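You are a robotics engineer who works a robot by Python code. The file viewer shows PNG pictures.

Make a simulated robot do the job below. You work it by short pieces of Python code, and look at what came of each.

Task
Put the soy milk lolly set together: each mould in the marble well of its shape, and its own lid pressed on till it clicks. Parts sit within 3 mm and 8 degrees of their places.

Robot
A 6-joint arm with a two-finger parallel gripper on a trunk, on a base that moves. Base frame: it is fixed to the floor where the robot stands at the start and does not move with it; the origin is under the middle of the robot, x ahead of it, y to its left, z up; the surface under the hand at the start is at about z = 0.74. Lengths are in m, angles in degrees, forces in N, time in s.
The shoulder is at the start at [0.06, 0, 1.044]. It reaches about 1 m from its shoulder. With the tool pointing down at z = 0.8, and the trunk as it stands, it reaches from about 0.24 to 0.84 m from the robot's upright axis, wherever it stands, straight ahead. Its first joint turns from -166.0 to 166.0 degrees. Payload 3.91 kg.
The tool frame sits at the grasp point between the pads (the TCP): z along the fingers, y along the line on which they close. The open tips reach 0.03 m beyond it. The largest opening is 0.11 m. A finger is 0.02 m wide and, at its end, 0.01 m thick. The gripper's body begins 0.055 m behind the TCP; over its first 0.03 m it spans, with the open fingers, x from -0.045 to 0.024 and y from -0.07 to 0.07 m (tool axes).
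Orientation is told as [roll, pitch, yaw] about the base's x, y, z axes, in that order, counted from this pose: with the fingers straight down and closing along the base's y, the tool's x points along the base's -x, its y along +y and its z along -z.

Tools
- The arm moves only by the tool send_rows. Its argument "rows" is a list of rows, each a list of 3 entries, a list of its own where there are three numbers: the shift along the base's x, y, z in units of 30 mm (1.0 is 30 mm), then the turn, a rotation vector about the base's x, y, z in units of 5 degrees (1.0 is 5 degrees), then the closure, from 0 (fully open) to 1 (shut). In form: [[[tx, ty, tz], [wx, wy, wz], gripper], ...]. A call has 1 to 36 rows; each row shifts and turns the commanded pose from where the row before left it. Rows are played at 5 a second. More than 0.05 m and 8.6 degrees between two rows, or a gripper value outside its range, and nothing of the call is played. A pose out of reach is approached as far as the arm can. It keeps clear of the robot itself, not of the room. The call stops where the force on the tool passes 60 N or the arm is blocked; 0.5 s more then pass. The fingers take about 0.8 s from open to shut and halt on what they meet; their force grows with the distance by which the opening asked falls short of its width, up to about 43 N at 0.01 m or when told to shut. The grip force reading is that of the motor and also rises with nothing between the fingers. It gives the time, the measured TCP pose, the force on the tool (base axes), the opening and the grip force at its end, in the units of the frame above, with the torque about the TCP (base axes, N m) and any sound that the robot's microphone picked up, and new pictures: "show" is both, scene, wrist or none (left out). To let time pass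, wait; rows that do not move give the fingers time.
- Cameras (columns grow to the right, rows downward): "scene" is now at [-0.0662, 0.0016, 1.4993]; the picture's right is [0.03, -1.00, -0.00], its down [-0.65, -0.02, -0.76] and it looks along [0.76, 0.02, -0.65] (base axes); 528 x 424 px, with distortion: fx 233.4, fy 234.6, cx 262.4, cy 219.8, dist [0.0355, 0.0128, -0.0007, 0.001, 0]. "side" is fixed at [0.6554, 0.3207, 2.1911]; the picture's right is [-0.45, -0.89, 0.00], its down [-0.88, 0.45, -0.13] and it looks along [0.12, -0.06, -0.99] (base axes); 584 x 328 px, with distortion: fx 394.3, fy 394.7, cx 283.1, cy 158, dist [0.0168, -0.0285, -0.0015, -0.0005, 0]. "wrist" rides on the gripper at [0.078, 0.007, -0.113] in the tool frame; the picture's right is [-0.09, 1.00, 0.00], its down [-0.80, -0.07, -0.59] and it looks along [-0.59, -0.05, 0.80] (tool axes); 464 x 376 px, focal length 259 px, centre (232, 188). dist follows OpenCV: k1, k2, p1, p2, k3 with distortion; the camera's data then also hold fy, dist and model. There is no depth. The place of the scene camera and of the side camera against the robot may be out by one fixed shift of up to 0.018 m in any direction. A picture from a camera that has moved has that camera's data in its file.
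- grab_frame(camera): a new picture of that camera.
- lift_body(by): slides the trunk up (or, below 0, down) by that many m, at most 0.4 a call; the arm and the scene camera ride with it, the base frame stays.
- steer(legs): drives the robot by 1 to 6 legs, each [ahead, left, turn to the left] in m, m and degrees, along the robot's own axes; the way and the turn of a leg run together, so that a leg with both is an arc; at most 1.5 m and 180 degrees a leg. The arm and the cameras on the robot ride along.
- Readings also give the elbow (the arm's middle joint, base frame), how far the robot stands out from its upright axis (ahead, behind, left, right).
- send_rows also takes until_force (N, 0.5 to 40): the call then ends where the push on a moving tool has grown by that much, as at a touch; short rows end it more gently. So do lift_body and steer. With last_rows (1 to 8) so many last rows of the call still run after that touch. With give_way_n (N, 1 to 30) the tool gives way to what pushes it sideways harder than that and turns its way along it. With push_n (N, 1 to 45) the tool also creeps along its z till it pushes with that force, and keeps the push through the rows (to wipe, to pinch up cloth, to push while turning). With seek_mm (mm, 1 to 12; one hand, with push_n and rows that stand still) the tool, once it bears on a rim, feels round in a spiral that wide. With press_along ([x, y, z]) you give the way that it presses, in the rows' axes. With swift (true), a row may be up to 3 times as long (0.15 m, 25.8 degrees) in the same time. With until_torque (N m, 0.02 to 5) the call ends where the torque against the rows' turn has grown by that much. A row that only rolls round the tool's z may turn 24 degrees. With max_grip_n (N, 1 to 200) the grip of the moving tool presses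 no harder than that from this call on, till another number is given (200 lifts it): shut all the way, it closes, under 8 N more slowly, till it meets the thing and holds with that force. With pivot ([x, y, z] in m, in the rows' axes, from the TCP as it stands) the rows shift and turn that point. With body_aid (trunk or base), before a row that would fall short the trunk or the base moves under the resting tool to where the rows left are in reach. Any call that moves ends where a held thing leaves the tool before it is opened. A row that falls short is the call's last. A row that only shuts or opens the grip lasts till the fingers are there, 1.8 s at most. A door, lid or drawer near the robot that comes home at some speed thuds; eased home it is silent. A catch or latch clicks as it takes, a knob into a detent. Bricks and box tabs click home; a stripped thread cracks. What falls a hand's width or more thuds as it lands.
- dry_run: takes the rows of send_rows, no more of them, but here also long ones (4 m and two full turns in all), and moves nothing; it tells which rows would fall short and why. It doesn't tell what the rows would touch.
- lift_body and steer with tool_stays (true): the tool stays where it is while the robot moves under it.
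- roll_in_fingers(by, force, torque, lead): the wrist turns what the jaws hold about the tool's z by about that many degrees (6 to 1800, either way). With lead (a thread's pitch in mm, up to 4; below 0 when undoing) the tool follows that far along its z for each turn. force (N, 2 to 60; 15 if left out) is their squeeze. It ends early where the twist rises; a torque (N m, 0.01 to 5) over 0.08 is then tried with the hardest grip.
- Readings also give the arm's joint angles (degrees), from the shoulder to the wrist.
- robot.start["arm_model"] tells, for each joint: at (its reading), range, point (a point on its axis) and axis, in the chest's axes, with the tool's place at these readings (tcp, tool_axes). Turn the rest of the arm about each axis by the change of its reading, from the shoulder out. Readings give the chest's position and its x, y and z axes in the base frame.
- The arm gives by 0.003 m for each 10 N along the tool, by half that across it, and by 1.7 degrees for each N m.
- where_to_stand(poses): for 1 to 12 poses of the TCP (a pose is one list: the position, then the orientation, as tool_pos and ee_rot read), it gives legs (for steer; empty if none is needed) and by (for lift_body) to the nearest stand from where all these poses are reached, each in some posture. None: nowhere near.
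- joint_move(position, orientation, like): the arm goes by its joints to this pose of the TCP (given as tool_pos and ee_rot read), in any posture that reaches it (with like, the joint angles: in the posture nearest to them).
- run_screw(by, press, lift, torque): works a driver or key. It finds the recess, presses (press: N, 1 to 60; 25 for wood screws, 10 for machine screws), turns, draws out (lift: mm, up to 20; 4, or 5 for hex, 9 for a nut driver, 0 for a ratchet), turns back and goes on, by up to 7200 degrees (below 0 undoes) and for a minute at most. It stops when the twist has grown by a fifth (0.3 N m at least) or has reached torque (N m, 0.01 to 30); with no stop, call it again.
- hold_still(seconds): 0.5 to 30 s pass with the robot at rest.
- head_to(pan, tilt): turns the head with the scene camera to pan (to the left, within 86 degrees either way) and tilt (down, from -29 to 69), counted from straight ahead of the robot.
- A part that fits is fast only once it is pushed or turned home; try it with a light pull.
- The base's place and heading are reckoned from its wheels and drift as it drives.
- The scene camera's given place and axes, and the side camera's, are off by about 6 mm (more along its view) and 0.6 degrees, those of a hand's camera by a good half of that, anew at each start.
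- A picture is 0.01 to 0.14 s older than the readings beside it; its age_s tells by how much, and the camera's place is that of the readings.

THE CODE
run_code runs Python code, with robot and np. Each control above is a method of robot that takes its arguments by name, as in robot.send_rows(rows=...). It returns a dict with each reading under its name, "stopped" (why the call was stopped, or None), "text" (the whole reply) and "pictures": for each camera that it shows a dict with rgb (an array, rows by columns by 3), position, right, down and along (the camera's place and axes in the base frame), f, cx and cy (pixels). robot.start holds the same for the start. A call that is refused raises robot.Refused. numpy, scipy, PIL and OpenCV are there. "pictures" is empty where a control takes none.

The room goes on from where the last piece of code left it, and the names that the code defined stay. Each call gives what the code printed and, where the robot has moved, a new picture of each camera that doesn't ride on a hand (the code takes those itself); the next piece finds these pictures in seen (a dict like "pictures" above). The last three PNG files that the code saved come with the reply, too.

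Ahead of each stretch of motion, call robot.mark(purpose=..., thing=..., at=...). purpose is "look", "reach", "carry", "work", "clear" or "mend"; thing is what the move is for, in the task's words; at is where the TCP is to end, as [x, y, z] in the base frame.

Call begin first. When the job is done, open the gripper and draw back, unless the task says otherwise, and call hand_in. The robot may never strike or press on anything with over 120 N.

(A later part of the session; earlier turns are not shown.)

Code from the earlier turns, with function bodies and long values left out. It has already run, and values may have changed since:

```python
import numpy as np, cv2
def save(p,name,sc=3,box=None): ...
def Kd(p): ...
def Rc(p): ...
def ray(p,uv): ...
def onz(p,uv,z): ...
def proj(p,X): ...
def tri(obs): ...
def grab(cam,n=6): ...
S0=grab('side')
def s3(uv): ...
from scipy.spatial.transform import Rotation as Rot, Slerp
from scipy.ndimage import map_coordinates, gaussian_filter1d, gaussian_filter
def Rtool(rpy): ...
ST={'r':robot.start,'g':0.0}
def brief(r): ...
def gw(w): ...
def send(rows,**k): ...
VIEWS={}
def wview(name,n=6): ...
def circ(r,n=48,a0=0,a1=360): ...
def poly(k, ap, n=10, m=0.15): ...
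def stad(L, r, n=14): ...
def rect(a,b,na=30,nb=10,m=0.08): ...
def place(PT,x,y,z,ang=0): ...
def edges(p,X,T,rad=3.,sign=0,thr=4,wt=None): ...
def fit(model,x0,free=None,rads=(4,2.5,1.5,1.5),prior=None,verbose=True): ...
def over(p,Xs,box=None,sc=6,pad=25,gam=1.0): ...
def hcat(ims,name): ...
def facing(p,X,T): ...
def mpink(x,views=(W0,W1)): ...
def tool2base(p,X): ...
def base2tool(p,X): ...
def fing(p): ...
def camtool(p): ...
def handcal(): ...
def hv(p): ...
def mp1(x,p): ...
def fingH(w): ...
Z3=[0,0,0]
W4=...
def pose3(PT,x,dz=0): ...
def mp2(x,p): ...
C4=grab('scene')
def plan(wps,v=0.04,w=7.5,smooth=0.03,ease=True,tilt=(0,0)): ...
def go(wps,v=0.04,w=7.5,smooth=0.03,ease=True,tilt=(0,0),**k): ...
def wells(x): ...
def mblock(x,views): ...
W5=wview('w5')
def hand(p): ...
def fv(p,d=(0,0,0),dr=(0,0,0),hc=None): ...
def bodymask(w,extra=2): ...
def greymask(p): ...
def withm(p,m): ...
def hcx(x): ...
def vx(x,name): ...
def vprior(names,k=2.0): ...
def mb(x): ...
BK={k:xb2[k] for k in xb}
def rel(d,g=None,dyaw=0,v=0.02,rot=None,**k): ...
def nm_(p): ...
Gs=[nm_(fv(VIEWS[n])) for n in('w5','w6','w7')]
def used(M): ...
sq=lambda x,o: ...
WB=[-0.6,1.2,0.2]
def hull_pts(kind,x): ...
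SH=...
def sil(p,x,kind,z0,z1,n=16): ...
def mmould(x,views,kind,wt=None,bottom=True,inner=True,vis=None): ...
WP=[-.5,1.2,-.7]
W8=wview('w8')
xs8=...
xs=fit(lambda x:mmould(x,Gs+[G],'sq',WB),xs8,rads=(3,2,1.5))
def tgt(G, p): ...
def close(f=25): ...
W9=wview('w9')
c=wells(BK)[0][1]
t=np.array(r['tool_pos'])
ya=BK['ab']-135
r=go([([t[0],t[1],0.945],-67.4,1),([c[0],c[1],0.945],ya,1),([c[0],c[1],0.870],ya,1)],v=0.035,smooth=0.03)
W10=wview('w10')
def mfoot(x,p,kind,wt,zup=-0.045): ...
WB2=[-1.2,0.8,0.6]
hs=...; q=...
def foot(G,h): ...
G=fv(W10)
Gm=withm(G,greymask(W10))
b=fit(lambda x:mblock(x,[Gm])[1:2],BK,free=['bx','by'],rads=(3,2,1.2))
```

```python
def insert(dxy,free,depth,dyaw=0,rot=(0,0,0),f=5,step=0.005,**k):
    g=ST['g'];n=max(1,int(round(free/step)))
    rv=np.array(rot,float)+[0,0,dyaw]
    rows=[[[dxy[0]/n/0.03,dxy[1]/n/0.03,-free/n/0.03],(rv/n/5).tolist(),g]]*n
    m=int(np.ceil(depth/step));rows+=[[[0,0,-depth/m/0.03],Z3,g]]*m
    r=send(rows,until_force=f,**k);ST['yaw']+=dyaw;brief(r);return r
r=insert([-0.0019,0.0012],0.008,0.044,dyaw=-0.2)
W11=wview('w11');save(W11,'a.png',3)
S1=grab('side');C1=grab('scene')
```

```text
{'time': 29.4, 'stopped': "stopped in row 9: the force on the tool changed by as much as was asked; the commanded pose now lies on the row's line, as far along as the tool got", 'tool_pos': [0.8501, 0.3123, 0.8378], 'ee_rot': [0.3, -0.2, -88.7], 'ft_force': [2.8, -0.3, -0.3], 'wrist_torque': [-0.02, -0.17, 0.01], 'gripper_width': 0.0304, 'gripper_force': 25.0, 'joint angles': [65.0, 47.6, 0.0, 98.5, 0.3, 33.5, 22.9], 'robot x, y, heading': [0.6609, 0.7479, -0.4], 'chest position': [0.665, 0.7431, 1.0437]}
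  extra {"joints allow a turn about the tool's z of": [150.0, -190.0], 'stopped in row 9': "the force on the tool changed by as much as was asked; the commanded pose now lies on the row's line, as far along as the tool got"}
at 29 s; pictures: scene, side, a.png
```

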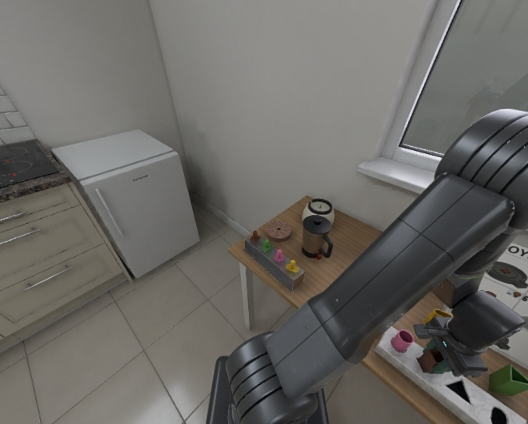

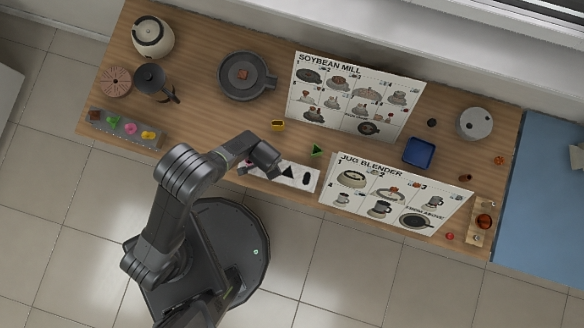

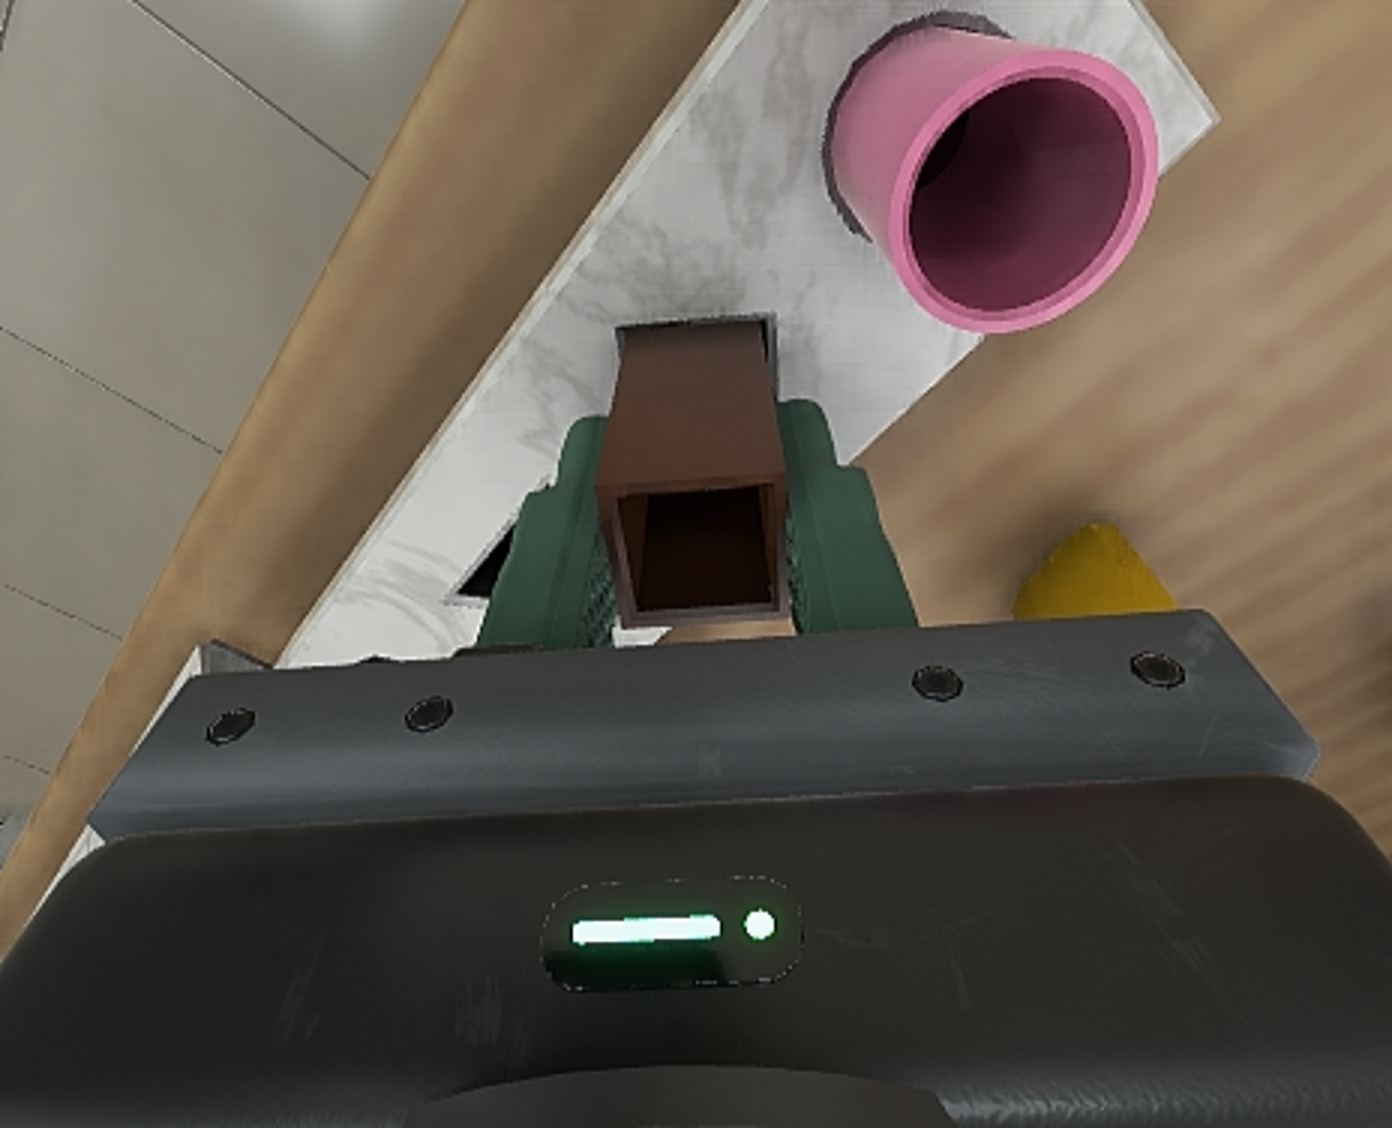

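```python
Rh=Rot.from_euler('z',-88.7,degrees=True).as_matrix()
r=insert([0.001,0.0],0.003,0.018,rot=Rh@np.array([-0.1,0.1,0]),f=6,step=0.004)
W12=wview('w12');save(W12,'a.png',3)
```

```text
{'time': 31.0, 'stopped': "stopped in row 5: the force on the tool changed by as much as was asked; the commanded pose now lies on the row's line, as far along as the tool got", 'tool_pos': [0.8517, 0.3132, 0.8271], 'ee_rot': [-0.1, 0.0, -88.6], 'ft_force': [0.5, -0.2, -0.4], 'wrist_torque': [0.02, -0.07, 0.0], 'gripper_width': 0.0304, 'gripper_force': 25.4, 'joint angles': [64.8, 49.0, 0.0, 98.5, -0.1, 32.4, 23.5], 'robot x, y, heading': [0.6609, 0.7479, -0.4], 'chest position': [0.6647, 0.7431, 1.0437]}
  extra {"joints allow a turn about the tool's z of": [150.0, -190.0], 'stopped in row 5': "the force on the tool changed by as much as was asked; the commanded pose now lies on the row's line, as far along as the tool got"}
at 31 s; pictures: scene, side, a.png
```

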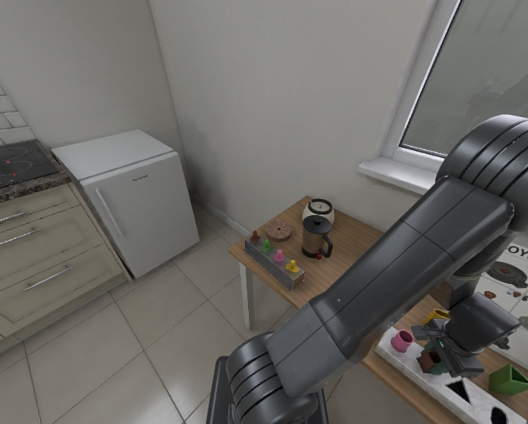

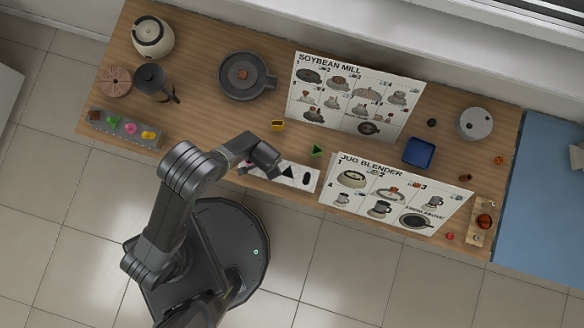

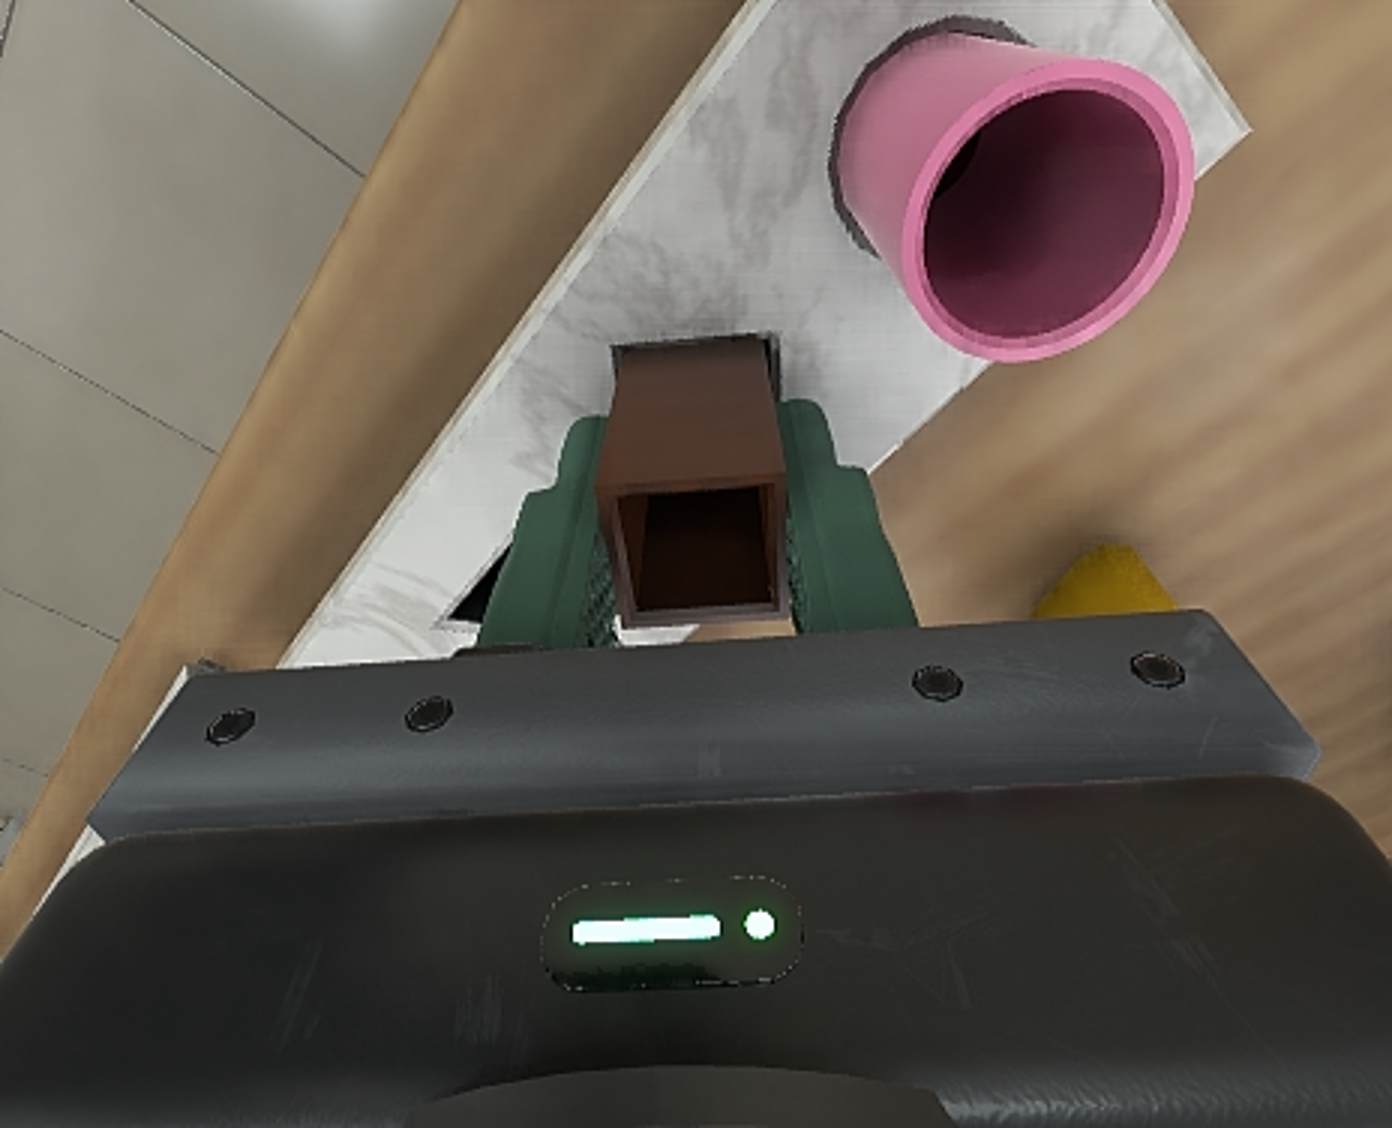

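```python
G=fv(W12)
xpw=fit(lambda x:mmould(x,[nm_(fv(VIEWS[n])) for n in('w8','w10','w11','w12')],'ro',WP,bottom=False,vis=0.05),dict(x=0.901,y=0.3635,z=0.833,s=0.0184,t=0.0024,h=0.083),free=['x','y','z','s','t'],rads=(6,4,3,2))
def shifted(p,x):
    q=dict(p);q['position']=np.array(p['position'])+[x['dx'],x['dy'],x['dz']]
    q['right'],q['down'],q['along']=(Rot.from_euler('z',x['da'],degrees=True).as_matrix()@Rc(p)).T;return q
d0=np.r_[wells(BK)[0][0],0]-onz(S0,s3((752,483)),0.776)
so=fit(lambda x:mblock(BK,[shifted(S0,x)]),dict(dx=d0[0],dy=d0[1],dz=0,da=0),prior={'dz':(0,0.02),'da':(0,1)})
S0r=shifted(S0,so)
d0=np.r_[wells(BK)[0][0],0]-onz(C4,(350+389/8-.5,230+921/8-.5),0.776)
co=fit(lambda x:mblock(BK,[shifted(C4,x)]),dict(dx=d0[0],dy=d0[1],dz=0,da=0),prior={'dz':(0,0.02),'da':(0,1)})
C4r=shifted(C4,co);C1r=shifted(C1,co)
ab=np.radians(BK['ab']);U=np.array([np.cos(ab),np.sin(ab),0]);V=np.array([np.sin(ab),-np.cos(ab),0])
O=np.r_[wells(BK)[0][3],0]
def uvz(X): return np.array([(X-O)@U,(X-O)@V,X[2]])
G4=fv(W4);G4.pop('mask');G5=fv(W5);G5.pop('mask')
print('sign BL',uvz(onz(G4,s3((247,321)),0.742)),uvz(onz(G5,s3((40,516)),0.742)),uvz(onz(S0r,s3((955,604)),0.742)),uvz(onz(fv(W10),s3((235,586)),0.742)))
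print('sign base back corner',uvz(onz(S0r,(200+1060/8-.5,100+418/8-.5),0.742)))
for z in(0.95,1.0,1.05): print('sign TL',uvz(onz(S0r,s3((1017,455)),z)))
def onplane(p,uv,n,d): 
    o,v=ray(p,uv);return o+v*((d-(o-O)@n)/(v@n))
for uv in((247,321),(249,500),(253,665)): print('edge w4',uvz(onplane(G4,s3(uv),U,-0.066)))
print('soy BL',uvz(onz(S0r,s3((855,349)),0.742)),'TL',uvz(onz(S0r,s3((889,152)),1.0)))
gv=[onz(G4,(85+a/8-.5,15+b/8-.5),0.821) for a,b in((513,1195),(478,1325),(645,1312))];print(np.array(gv),np.mean(gv,0),uvz(np.mean(gv,0)))
gs=[onz(S0r,(200+a/8-.5,100+b/8-.5),0.821) for a,b in((915,343),(987,412),(888,445))];print(np.array(gs),np.mean(gs,0))
print([np.degrees(np.arctan2(*(g-np.mean(gv,0))[1::-1])) for g in gv])
ys=[onz(S0r,(200+a/8-.5,100+b/8-.5),0.821) for a,b in((566,181),(676,182))];print(np.array(ys),np.mean(ys,0),uvz(np.mean(ys,0)))
ys=[onz(C4r,(350+a/8-.5,230+b/8-.5),0.821) for a,b in((672,640),(826,702))];print(np.array(ys),np.mean(ys,0))
save(C1,'a.png',9,(400,250,528,400));save(S1,'b.png',10,(205,110,330,210))
```

```text
rms 0.70 n 289 x=0.9006(0.0001) y=0.3632(0.0001) z=0.8324(0.0002) s=0.0184(0.0000) t=0.0026(0.0001)
rms 0.15 n 188 dx=0.0316(0.0001) dy=0.0174(0.0001) dz=-0.0022(0.0009) da=0.3413(0.0463)
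rms 0.16 n 163 dx=0.0017(0.0004) dy=0.0037(0.0003) dz=-0.0011(0.0004) da=-0.3240(0.0427)
sign BL [-0.0634 -0.066   0.742 ] [-0.0626 -0.066   0.742 ] [-0.0667 -0.0646  0.742 ] [-0.0656 -0.0659  0.742 ]
sign base back corner [-0.065   0.1248  0.742 ]
sign TL [-0.0692  0.0946  0.95  ]
sign TL [-0.0646  0.0852  1.    ]
sign TL [-0.0601  0.0758  1.05  ]
edge w4 [-0.066  -0.0661  0.7383]
edge w4 [-0.066   0.0072  0.8647]
edge w4 [-0.066   0.0614  0.9557]
soy BL [0.1426 0.2028 0.742 ] TL [0.1529 0.3548 1.    ]
[[0.8195 0.1634 0.821 ]
 [0.8135 0.1217 0.821 ]
 [0.8543 0.1367 0.821 ]] [0.8291 0.1406 0.821 ] [-0.001   0.1014  0.821 ]
[[0.8537 0.134  0.821 ]
 [0.8124 0.1197 0.821 ]
 [0.8187 0.1652 0.821 ]] [0.8283 0.1397 0.821 ]
[np.float64(112.86033162099515), np.float64(-129.57921200056822), np.float64(-8.792173241792332)]
[[0.9874 0.2393 0.821 ]
 [0.9653 0.1959 0.821 ]] [0.9763 0.2176 0.821 ] [0.1562 0.155  0.821 ]
[[0.9868 0.2396 0.821 ]
 [0.9651 0.1986 0.821 ]] [0.9759 0.2191 0.821 ]
at 31 s; pictures: a.png, b.png
```

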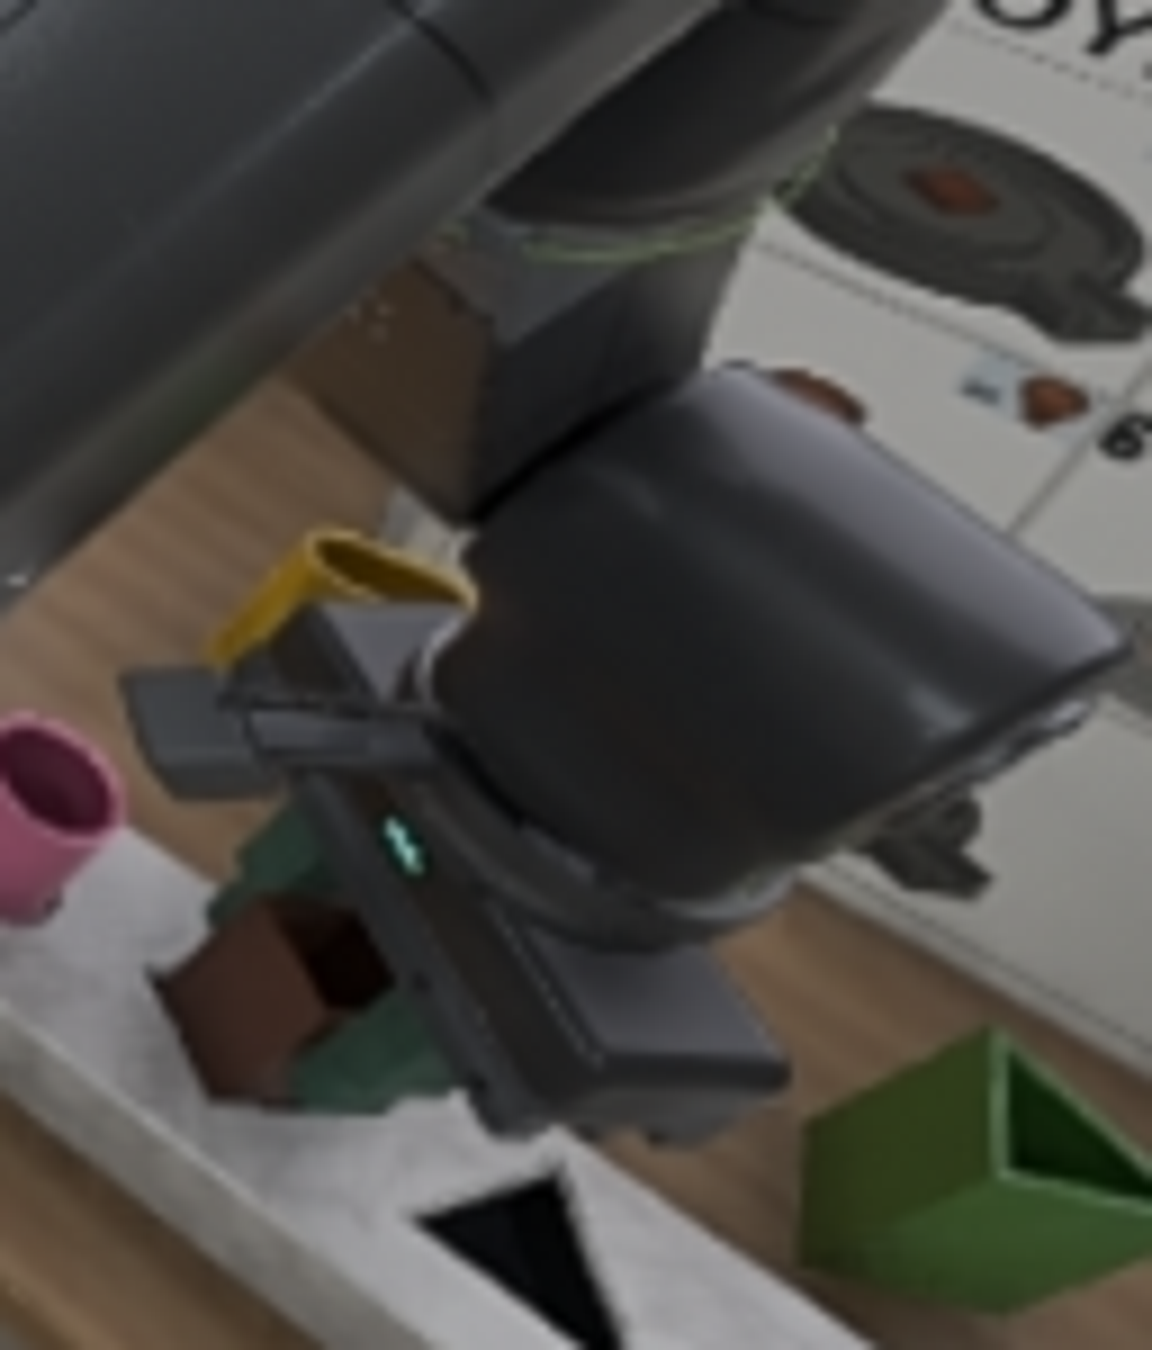

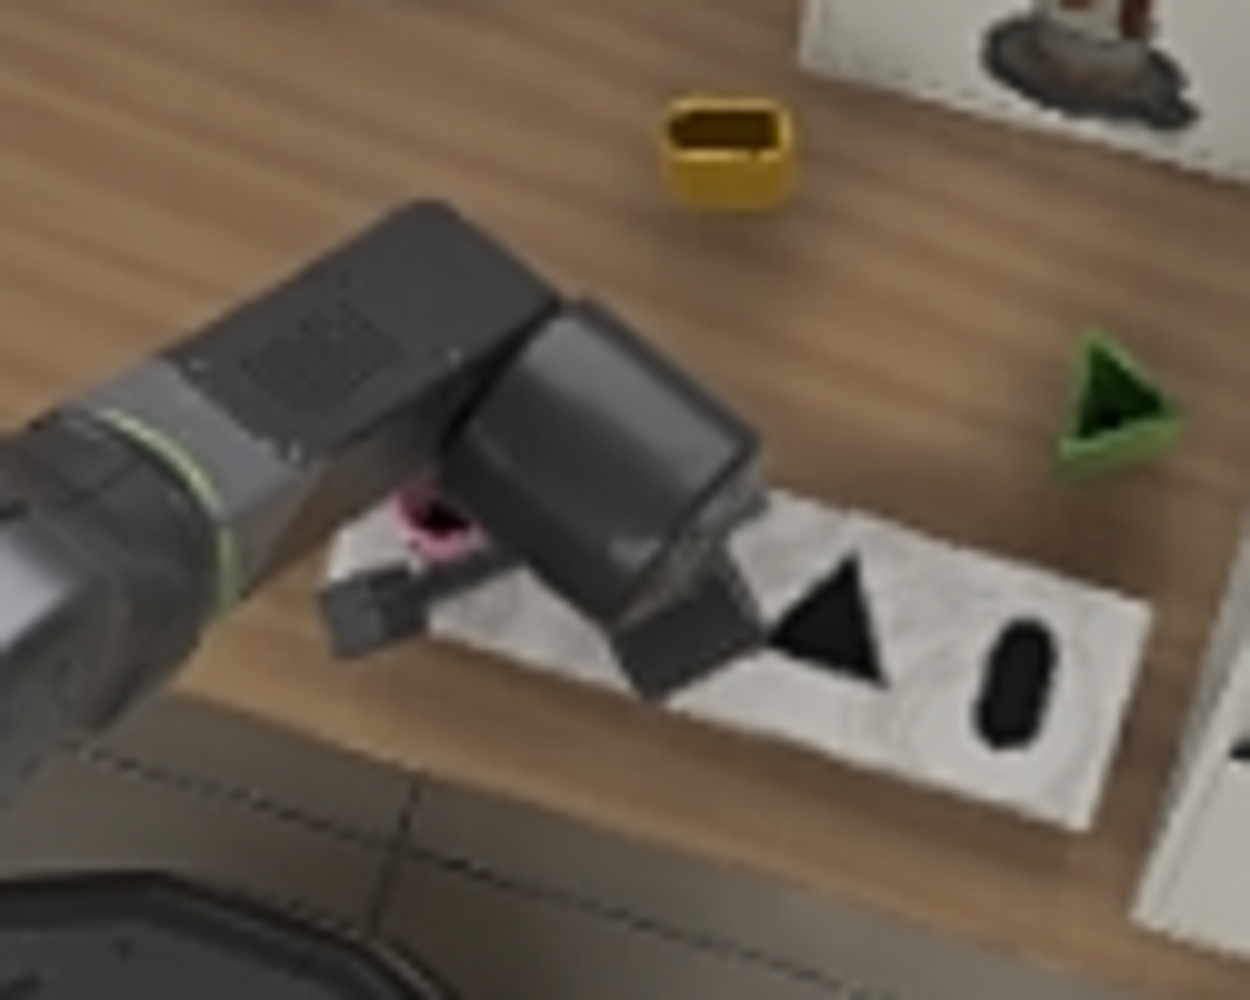

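```python
S1r=shifted(S1,so);G11=fv(W11)
def toh(G,X): return (X-G['t'])@G['Rh']
def s10(a,b): return (205+a/10-.5,110+b/10-.5)
for nm,uv,dz in(('body',(650,702),0.10),('body',(772,640),0.10),('cam',(320,595),0.12),('cam',(340,660),0.12),('w',(575,297),.205),('w',(768,440),.205),('w',(772,495),.205),('w',(625,622),.205),('w',(440,460),.205),('fore',(425,197),.205)):
    h=toh(G11,onz(S1r,s10(*uv),G11['t'][2]+dz));print(nm,h,np.hypot(*h[:2]).round(3))
def boxpts(x0,x1,y0,y1,z0,z1,s=0.008):
    g=np.stack(np.meshgrid(*[np.linspace(a,b,int((b-a)/s)+2) for a,b in((x0,x1),(y0,y1),(z0,z1))]),-1).reshape(-1,3);return g
def cylpts(r,z0,z1): return np.array([[r*np.cos(a),r*np.sin(a),z] for a in np.linspace(0,6.28,40) for z in np.arange(z0,z1,0.008)])
HP=np.r_[boxpts(-.026,.047,-.078,.078,.05,.115),boxpts(-.1,-.06,-.02,.03,.095,.135),cylpts(0.048,.1,.17),cylpts(0.06,.17,.26),boxpts(-.01,.01,-.055,.055,-.03,.05)]
def signdist(P):
    Q=np.c_[(P-O)@U,(P-O)@V,P[:,2]];out=[]
    for ue,v0,v1 in((-0.063,-0.066,0.087),(0.15,0.203,0.355)):
        a=np.array([v0,0.74]);d=np.array([v1-v0,0.265]);s=np.clip((Q[:,1:]-a)@d/(d@d),0,1)
        out.append(np.hypot(np.linalg.norm(Q[:,1:]-a-s[:,None]*d,axis=1),np.maximum(Q[:,0]-ue,0)).min())
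    return out
# commanded pose is tracked from here on
ST['cp']=fv(W12)['t'].copy();ST['cr']=np.array([0,0,-88.65])
def plan(wps,v=0.04,w=7.5,smooth=0.03,ease=True):
    """wps: (pos,yaw,closure[,pitch[,roll]])"""
    P=[np.r_[ST['cp'],ST['cr'],ST['g']]]
    for q in wps: P.append(np.r_[q[0],q[4] if len(q)>4 else 0,q[3] if len(q)>3 else 0,q[1],q[2]])
    P=np.array(P,float);d=np.diff(P,axis=0)
    seg=np.maximum(np.maximum(np.linalg.norm(d[:,:3],axis=1)/v,np.linalg.norm(d[:,3:6],axis=1)/w),1e-3)
    T=np.r_[0,np.cumsum(seg)];tt=np.linspace(0,T[-1],600)
    Q=np.stack([np.interp(tt,T,P[:,i]) for i in range(7)],1)
    if len(wps)>1 and smooth>0:
        sg=smooth/v/2/(tt[1]-tt[0]); m=599
        Q=gaussian_filter1d(np.r_[2*Q[0]-Q[m:0:-1],Q,2*Q[-1]-Q[-2:-m-2:-1]],sg,axis=0)[m:m+600]
    n=int(np.ceil(T[-1]+(1.0 if ease and T[-1]>1 else 0)));wts=np.ones(n)
    if ease and n>=3: wts[0]=wts[-1]=0.5
    s=np.r_[0,np.cumsum(wts)]/wts.sum()*T[-1]
    Z=np.stack([np.interp(s,tt,Q[:,i]) for i in range(7)],1)
    Rs=Rot.from_euler('xyz',Z[:,3:6],degrees=True)
    rows=[[((Z[i+1,:3]-Z[i,:3])/0.03).tolist(),((Rs[i+1]*Rs[i].inv()).as_rotvec(degrees=True)/5).tolist(),float(np.clip(round(Z[i+1,6],4),0,1))] for i in range(n)]
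    return rows,Z
def clear(Z): return np.array([signdist(Rot.from_euler('xyz',z[3:6],degrees=True).apply(HP)+z[:3]) for z in Z]).T.round(3)
def send(rows,**k):
    r=robot.send_rows(rows=rows,**k); ST['r']=r; ST['g']=rows[-1][2]
    R=Rot.from_euler('xyz',ST['cr'],degrees=True);yaw=ST['cr'][2]
    for a,b,_ in rows: ST['cp']=ST['cp']+np.array(a)*0.03;R=Rot.from_rotvec(np.array(b)*5.,degrees=True)*R;yaw+=b[2]*5
    e=R.as_euler('xyz',degrees=True);e[2]+=360*round((yaw-e[2])/360);ST['cr']=e
    if r['stopped'] or 'push_n' in k: ST['cp'][2]=r['tool_pos'][2]
    return r
def go(wps,v=0.04,w=7.5,smooth=0.03,ease=True,settle=0,**k):
    rows,Z=plan(wps,v,w,smooth,ease);c=clear(Z);print('clearance',c.min(1),'rows',len(rows))
    assert c.min()>0.008
    rows=rows+[[Z3,Z3,rows[-1][2]]]*settle
    for i in range(0,len(rows),36):
        r=send(rows[i:i+36],**k)
        if r['stopped']: break
    brief(r);print('  cmd',ST['cp'],ST['cr'],'err',np.array(r['tool_pos'])-ST['cp']); return r
def fwd(yaw): return np.array([np.cos(np.radians(yaw)),np.sin(np.radians(yaw)),0])
def atz(p,z): return np.array([p[0],p[1],z])
pg=np.array([0.8288,0.1403,0.821]);yg=-158.5
tg=pg-0.002*fwd(yg)
wp=[(atz(ST['cp'],0.882),-88.65,gw(0.052)),(atz(tg+0.05*U-0.02*V,0.885),-150,gw(0.064),-8),(atz(tg,0.868),yg,gw(0.064),-8)]
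rows,Z=plan(wp,v=0.03,smooth=0.02);print(clear(Z));print(robot.dry_run(rows=rows)['text'])
print(clear([np.r_[atz(tg,z),0,-8,yg] for z in(0.817,0.84,0.87,0.9,0.95)]))
print(clear([np.r_[atz(O,z),0,-8,-133.6] for z in(0.827,0.84,0.87,0.9,0.95,1.0)]))
print(clear([np.r_[atz(O,z),0,0,-133.6] for z in(0.827,0.84,0.87,0.9,0.95,1.0)]))
```

```text
body [-0.0203 -0.0544  0.1004] 0.058
body [ 0.0232 -0.055   0.1003] 0.06
cam [-0.0963  0.0222  0.1202] 0.099
cam [-0.1001  0.0011  0.1203] 0.1
w [0.0152 0.0535 0.2046] 0.056
w [ 0.0457 -0.0108  0.2049] 0.047
w [ 0.0391 -0.0257  0.205 ] 0.047
w [-0.0163 -0.0387  0.2053] 0.042
w [-0.0422  0.029   0.205 ] 0.051
fore [-0.0101  0.1009  0.2044] 0.101
[[0.119 0.121 0.126 0.125 0.121 0.118 0.113 0.107 0.099 0.091 0.082 0.067
  0.046 0.035]
 [0.169 0.175 0.189 0.185 0.173 0.163 0.153 0.144 0.137 0.127 0.119 0.109
  0.097 0.09 ]]
every row is in reach
[[0.03  0.031 0.035 0.031 0.024]
 [0.065 0.076 0.091 0.106 0.131]]
[[0.023 0.023 0.023 0.024 0.025 0.05 ]
 [0.158 0.163 0.178 0.193 0.217 0.242]]
[[0.016 0.016 0.016 0.016 0.017 0.049]
 [0.159 0.164 0.178 0.193 0.218 0.243]]
at 31 s; pictures: scene, side
```

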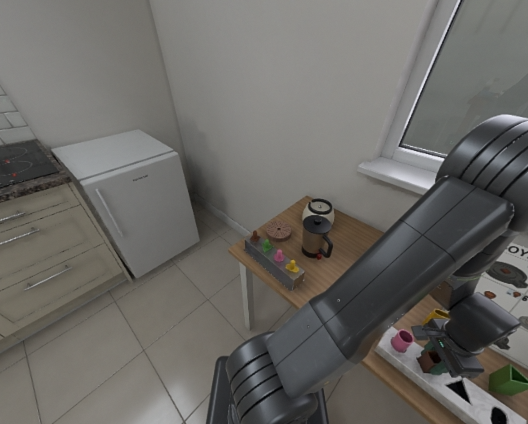

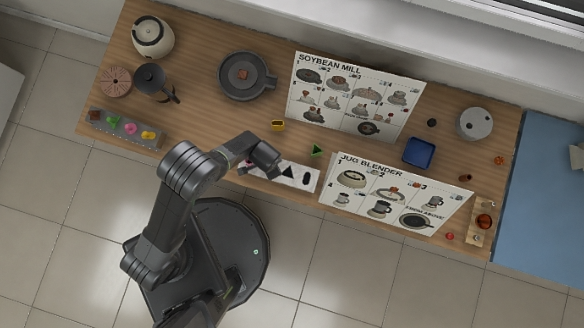

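```python
def lst(p): return [round(float(a),4) for a in p]
tg=pg-0.002*fwd(yg)+0.0067*fwd(111.5)
robot.mark(purpose='clear',thing='brown square mould',at=lst(atz(ST['cp'],0.882)))
r=send([[Z3,Z3,gw(0.050)]]);brief(r)
robot.mark(purpose='reach',thing='green triangular mould',at=lst(atz(tg,0.817)))
r=go([(atz(ST['cp'],0.885),-88.65,gw(0.050)),(atz(tg+0.05*U-0.02*V,0.885),-150,gw(0.062),-8),(atz(tg,0.864),yg,gw(0.062),-8)],v=0.03,smooth=0.02,settle=1)
W13=wview('w13');save(W13,'a.png',3);G=nm_(fv(W13))
WG=[0.8,-1,0.6]
xg=fit(lambda x:mmould(x,[G],'tr',WG),dict(x=pg[0],y=pg[1],z=0.821,a=111.5-180,s=0.0134,t=0.0023,h=0.0828),free=['x','y','a','s','t'],rads=(7,5,3,2,1.5))
xg2=fit(lambda x:mmould(x,[G],'tr',WG),xg,free=['x','y','z','a','s','t'],rads=(3,2,1.5))
hcat([over(G,used(mmould(xg,[G],'tr')),sc=8,pad=8,gam=0.7)],'b.png');print(G['t'])
```

```text
{'time': 32.3, 'stopped': None, 'tool_pos': [0.8521, 0.3137, 0.8268], 'ee_rot': [-0.1, 0.0, -88.6], 'ft_force': [0.0, -0.1, 0.4], 'wrist_torque': [-0.01, 0.05, -0.03], 'gripper_width': 0.0504, 'gripper_force': 0.0, 'joint angles': [64.8, 49.1, 0.0, 98.5, -0.1, 32.4, 23.5], 'robot x, y, heading': [0.6609, 0.7479, -0.4], 'chest position': [0.6647, 0.7432, 1.0437]}
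  extra {'mean force': [0.18, -0.17, 0.37], "joints allow a turn about the tool's z of": [150.0, -190.0]}
clearance [0.037 0.094] rows 14
{'time': 35.5, 'stopped': None, 'tool_pos': [0.829, 0.1456, 0.8631], 'ee_rot': [-0.6, -7.8, -158.7], 'ft_force': [0.1, -0.1, 0.1], 'wrist_torque': [-0.03, 0.03, -0.02], 'gripper_width': 0.0601, 'gripper_force': 0.0, 'joint angles': [71.0, 57.5, 0.0, 69.9, -9.9, 53.0, 93.3], 'robot x, y, heading': [0.6609, 0.7479, -0.4], 'chest position': [0.6654, 0.7424, 1.0439]}
  extra {"joints allow a turn about the tool's z of": [80.0, -260.0]}
  cmd [0.8282 0.1473 0.864 ] [   0.    -8.  -158.5] err [ 0.0008 -0.0017 -0.0009]
rms 0.26 n 93 x=0.8268(0.0000) y=0.1380(0.0000) a=-68.3211(0.1214) s=0.0135(0.0000) t=0.0021(0.0001)
rms 0.27 n 93 x=0.8269(0.0003) y=0.1380(0.0001) z=0.8213(0.0006) a=-68.3343(0.1268) s=0.0135(0.0001) t=0.0021(0.0001)
[0.8289 0.1456 0.8634]
at 36 s; pictures: scene, side, a.png, b.png
```

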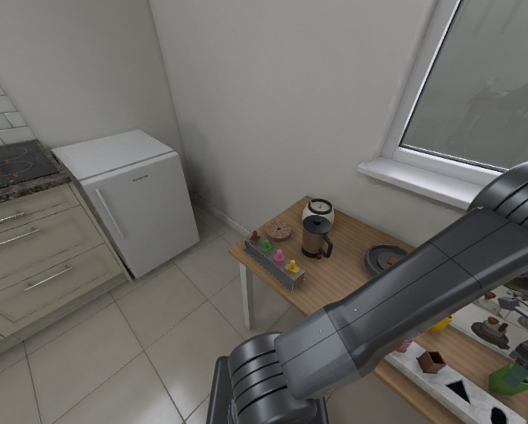

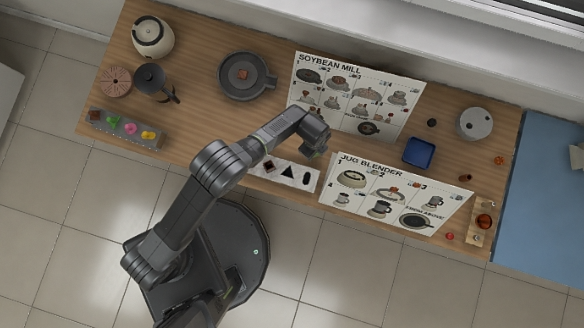

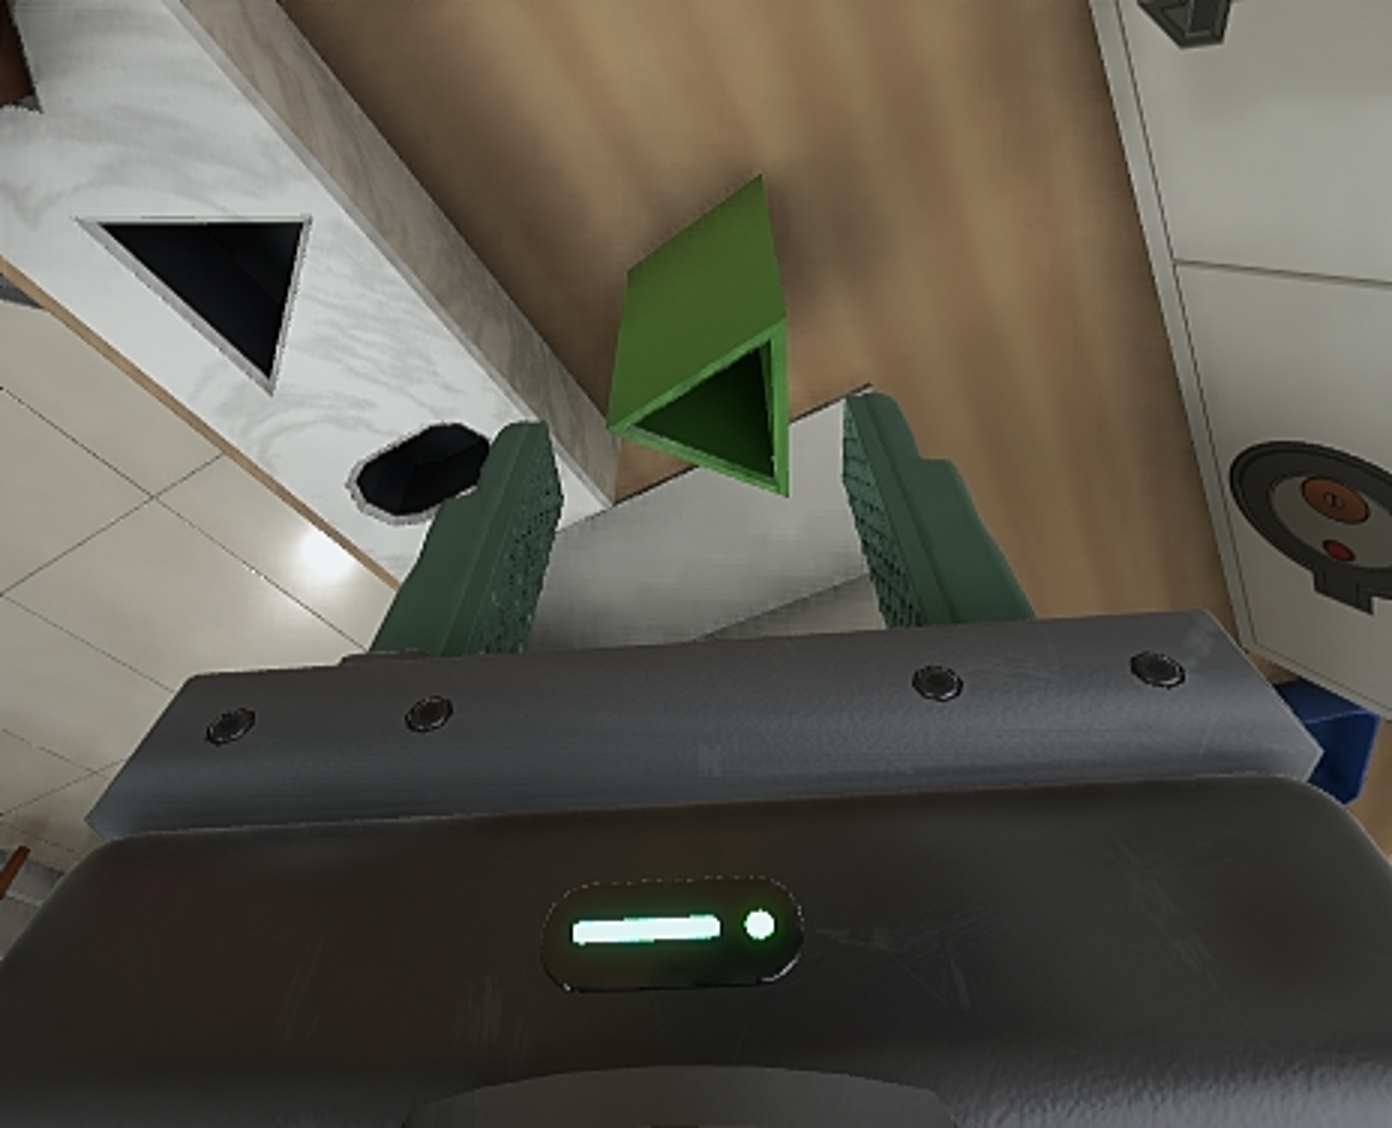

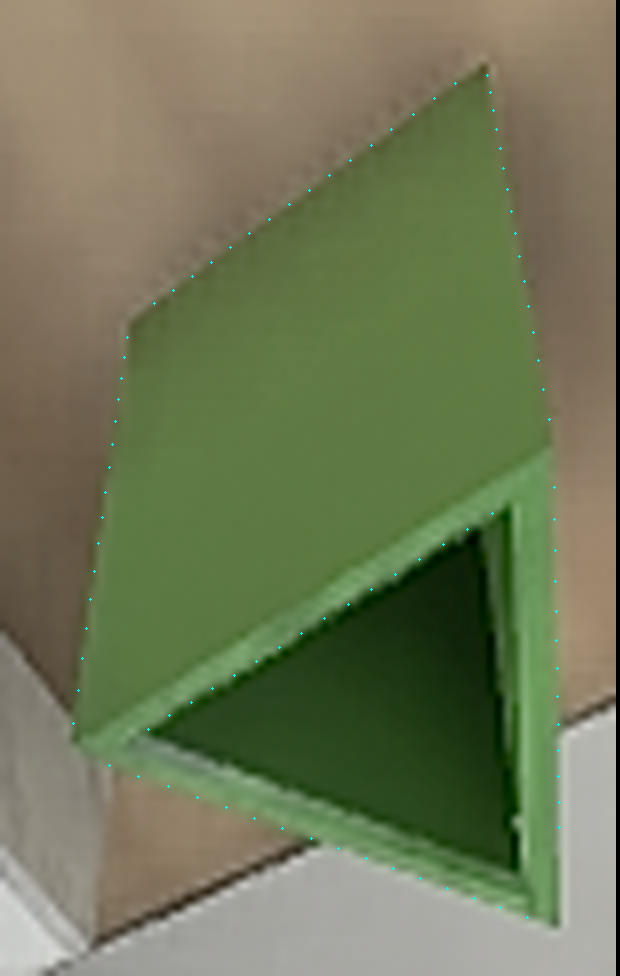

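```python
pg=np.array([xg['x'],xg['y'],0.821]);yg=xg['a']-90
tg=pg-0.002*fwd(yg)-0.0066*fwd(xg['a'])
r=go([(atz(tg,0.817),yg,gw(0.054),-8)],v=0.02)
W14=wview('w14');G=nm_(fv(W14))
x14=fit(lambda x:mmould(x,[G],'tr',WG),xg,free=['x','y','z','a'],rads=(4,3,2,1.5))
hh=toh(G,np.array([x14['x'],x14['y'],x14['z']]));print(hh)
assert abs(hh[1]-0.0066)<0.0025 and abs(hh[0]-0.0025)<0.003
r=close(25)
W15=wview('w15');save(W15,'a.png',3)
```

```text
clearance [0.028 0.07 ] rows 4
{'time': 36.8, 'stopped': None, 'tool_pos': [0.8269, 0.1432, 0.8145], 'ee_rot': [-0.2, -8.0, -158.7], 'ft_force': [-0.1, -0.5, -0.3], 'wrist_torque': [-0.02, 0.03, -0.01], 'gripper_width': 0.0543, 'gripper_force': 0.0, 'joint angles': [71.2, 62.1, 0.0, 69.9, -10.8, 48.2, 94.4], 'robot x, y, heading': [0.6609, 0.7479, -0.4], 'chest position': [0.6654, 0.7425, 1.0438]}
  extra {"joints allow a turn about the tool's z of": [70.0, -260.0]}
  cmd [0.8262 0.1448 0.817 ] [   0.       -8.     -158.3211] err [ 0.0007 -0.0016 -0.0025]
rms 0.18 n 85 x=0.8273(0.0001) y=0.1380(0.0000) z=0.8203(0.0001) a=-68.3402(0.0680)
[0.0024 0.005  0.0042]
{'time': 38.2, 'stopped': None, 'tool_pos': [0.8255, 0.1435, 0.8159], 'ee_rot': [-0.6, -7.9, -158.2], 'ft_force': [0.1, -0.4, 1.0], 'wrist_torque': [-0.03, 0.02, -0.02], 'gripper_width': 0.0399, 'gripper_force': 25.5, 'joint angles': [71.2, 62.2, 0.0, 69.6, -10.7, 48.6, 93.9], 'robot x, y, heading': [0.6609, 0.7479, -0.4], 'chest position': [0.6655, 0.7424, 1.0438]}
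  extra {'mean force': [-0.13, -0.1, -0.18], "joints allow a turn about the tool's z of": [70.0, -260.0]}
at 38 s; pictures: scene, side, a.png
```

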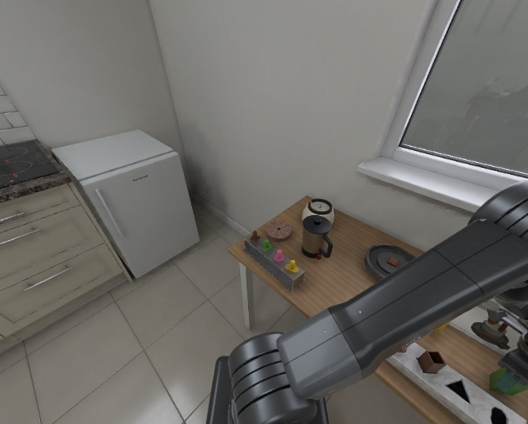

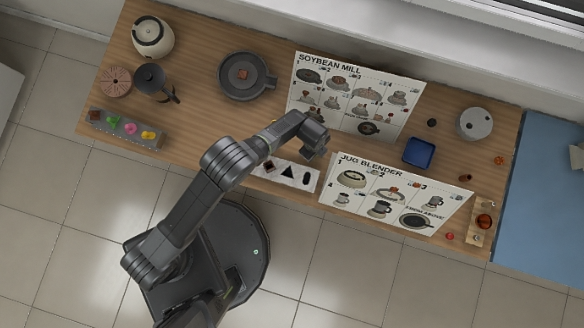

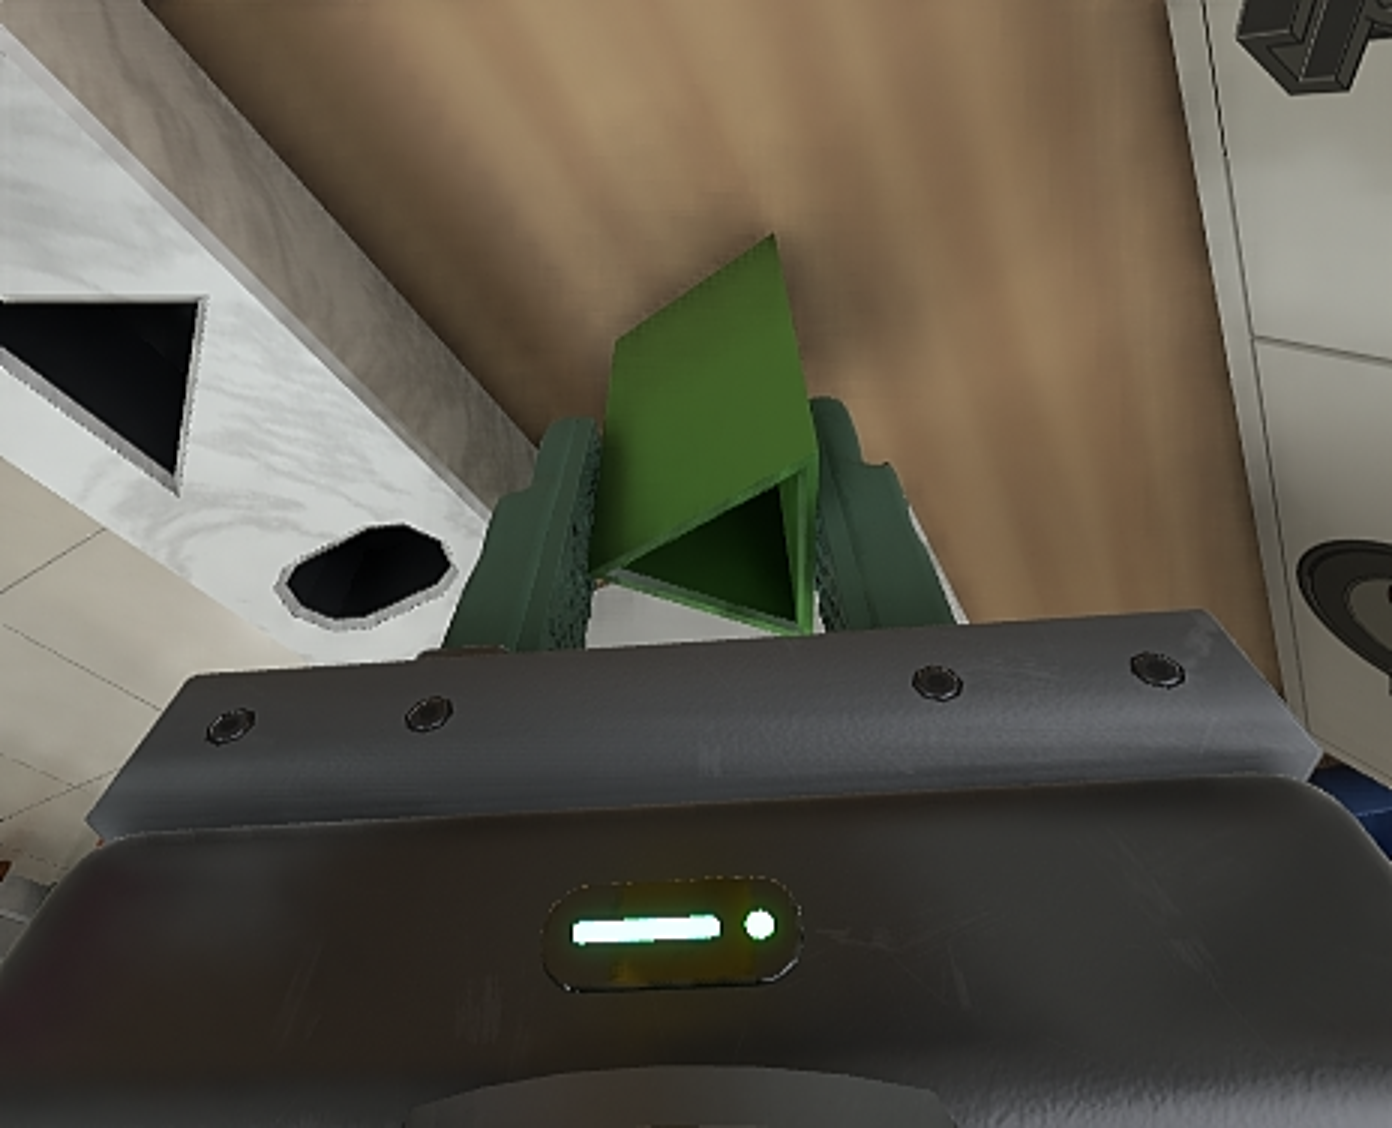

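```python
ST['cp']+=np.array([0,-0.0014,-0.001]);ST['cr'][0]=-0.4
def Robj(h): return Rot.from_euler('xyz',[h.get('rx',0),h.get('ry',0),0],degrees=True).as_matrix()@Rot.from_euler('z',h['a'],degrees=True).as_matrix()
def handfor(h,top,ang,near,Rw=None):
    """hand pose that puts the held thing (pose h in the hand) upright with its origin at top and turn ang"""
    Rw=Rot.from_euler('z',ang,degrees=True).as_matrix() if Rw is None else Rw
    Rh=Rw@Robj(h).T
    e=Rot.from_matrix(Rh).as_euler('xyz',degrees=True);e[2]+=360*round((near-e[2])/360)
    return np.array(top)-Rh@np.array([h['x'],h['y'],h['z']]),e
q=nm_(hv(W15))
hg=fit(lambda x:mmould(x,[q],'tr',WG),dict(xg,x=0.002,y=0.0068,z=0.005,a=90,rx=0,ry=8),free=['x','y','z','a','rx','ry'],rads=(4,3,2,1.5))
c=wells(BK)[0][2]
t,e=handfor(hg,[c[0],c[1],0.8755],BK['ab']+90+120,-190);print(t,e)
robot.mark(purpose='carry',thing='green triangular mould',at=lst(atz(t,0.828)))
r=go([(atz(ST['cp']+0.008*U,0.89),yg,1,-8),(atz(t,0.892),e[2],1,e[1],e[0]),(t,e[2],1,e[1],e[0])],v=0.03,smooth=0.02,settle=2)
W16=wview('w16');save(W16,'a.png',3);q=nm_(hv(W16))
hg2=fit(lambda x:mmould(x,[q],'tr',[0.5,-1,0.5]),hg,free=['x','y','z','a','rx','ry'],rads=(3,2,1.5))
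G=fv(W16);Gm=withm(G,greymask(W16))
b=fit(lambda x:mblock(x,[Gm])[2:],BK,free=['bx','by','bz','ab'],rads=(3,2,1.2));print(wells(b)[0][2],foot(G,hg),foot(G,hg2),G['t'])
hcat([over(q,used(mmould(hg2,[q],'tr')),sc=8,pad=18,gam=0.7),over(G,[m[0] for m in wells(b)[1][2:]],sc=7,pad=8,gam=0.7)],'b.png')
```

```text
rms 0.13 n 61 x=0.0032(0.0001) y=0.0070(0.0000) z=0.0044(0.0001) a=90.1935(0.0710) rx=0.1982(0.0459) ry=8.0830(0.0517)
[0.8088 0.2681 0.8708] [  -0.2001   -8.083  -193.7325]
clearance [0.027 0.069] rows 9
{'time': 40.7, 'stopped': None, 'tool_pos': [0.8093, 0.2701, 0.8705], 'ee_rot': [-0.1, -8.1, 166.3], 'ft_force': [-0.1, 0.8, -1.0], 'wrist_torque': [-0.03, -0.01, 0.0], 'gripper_width': 0.0399, 'gripper_force': 25.0, 'joint angles': [69.0, 47.4, 0.0, 91.6, -9.3, 45.9, 131.1], 'robot x, y, heading': [0.6609, 0.7479, -0.4], 'chest position': [0.6654, 0.7429, 1.0438]}
  extra {'mean force': [0.01, -0.44, -0.62], "joints allow a turn about the tool's z of": [40.0, -300.0]}
  cmd [0.8088 0.2681 0.8708] [  -0.2001   -8.083  -193.7325] err [ 0.0005  0.002  -0.0003]
rms 0.16 n 63 x=0.0033(0.0001) y=0.0069(0.0001) z=0.0042(0.0001) a=90.4014(0.0885) rx=0.3455(0.0561) ry=8.3313(0.0628)
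rms 0.31 n 59 bx=0.8268(0.0002) by=0.2884(0.0002) bz=0.7759(0.0004) ab=46.5898(0.1509)
[0.8027 0.263 ] [0.8051 0.263  0.7928] [0.8054 0.2628 0.7927] [0.8094 0.2694 0.8709]
at 41 s; pictures: scene, side, a.png, b.png
```

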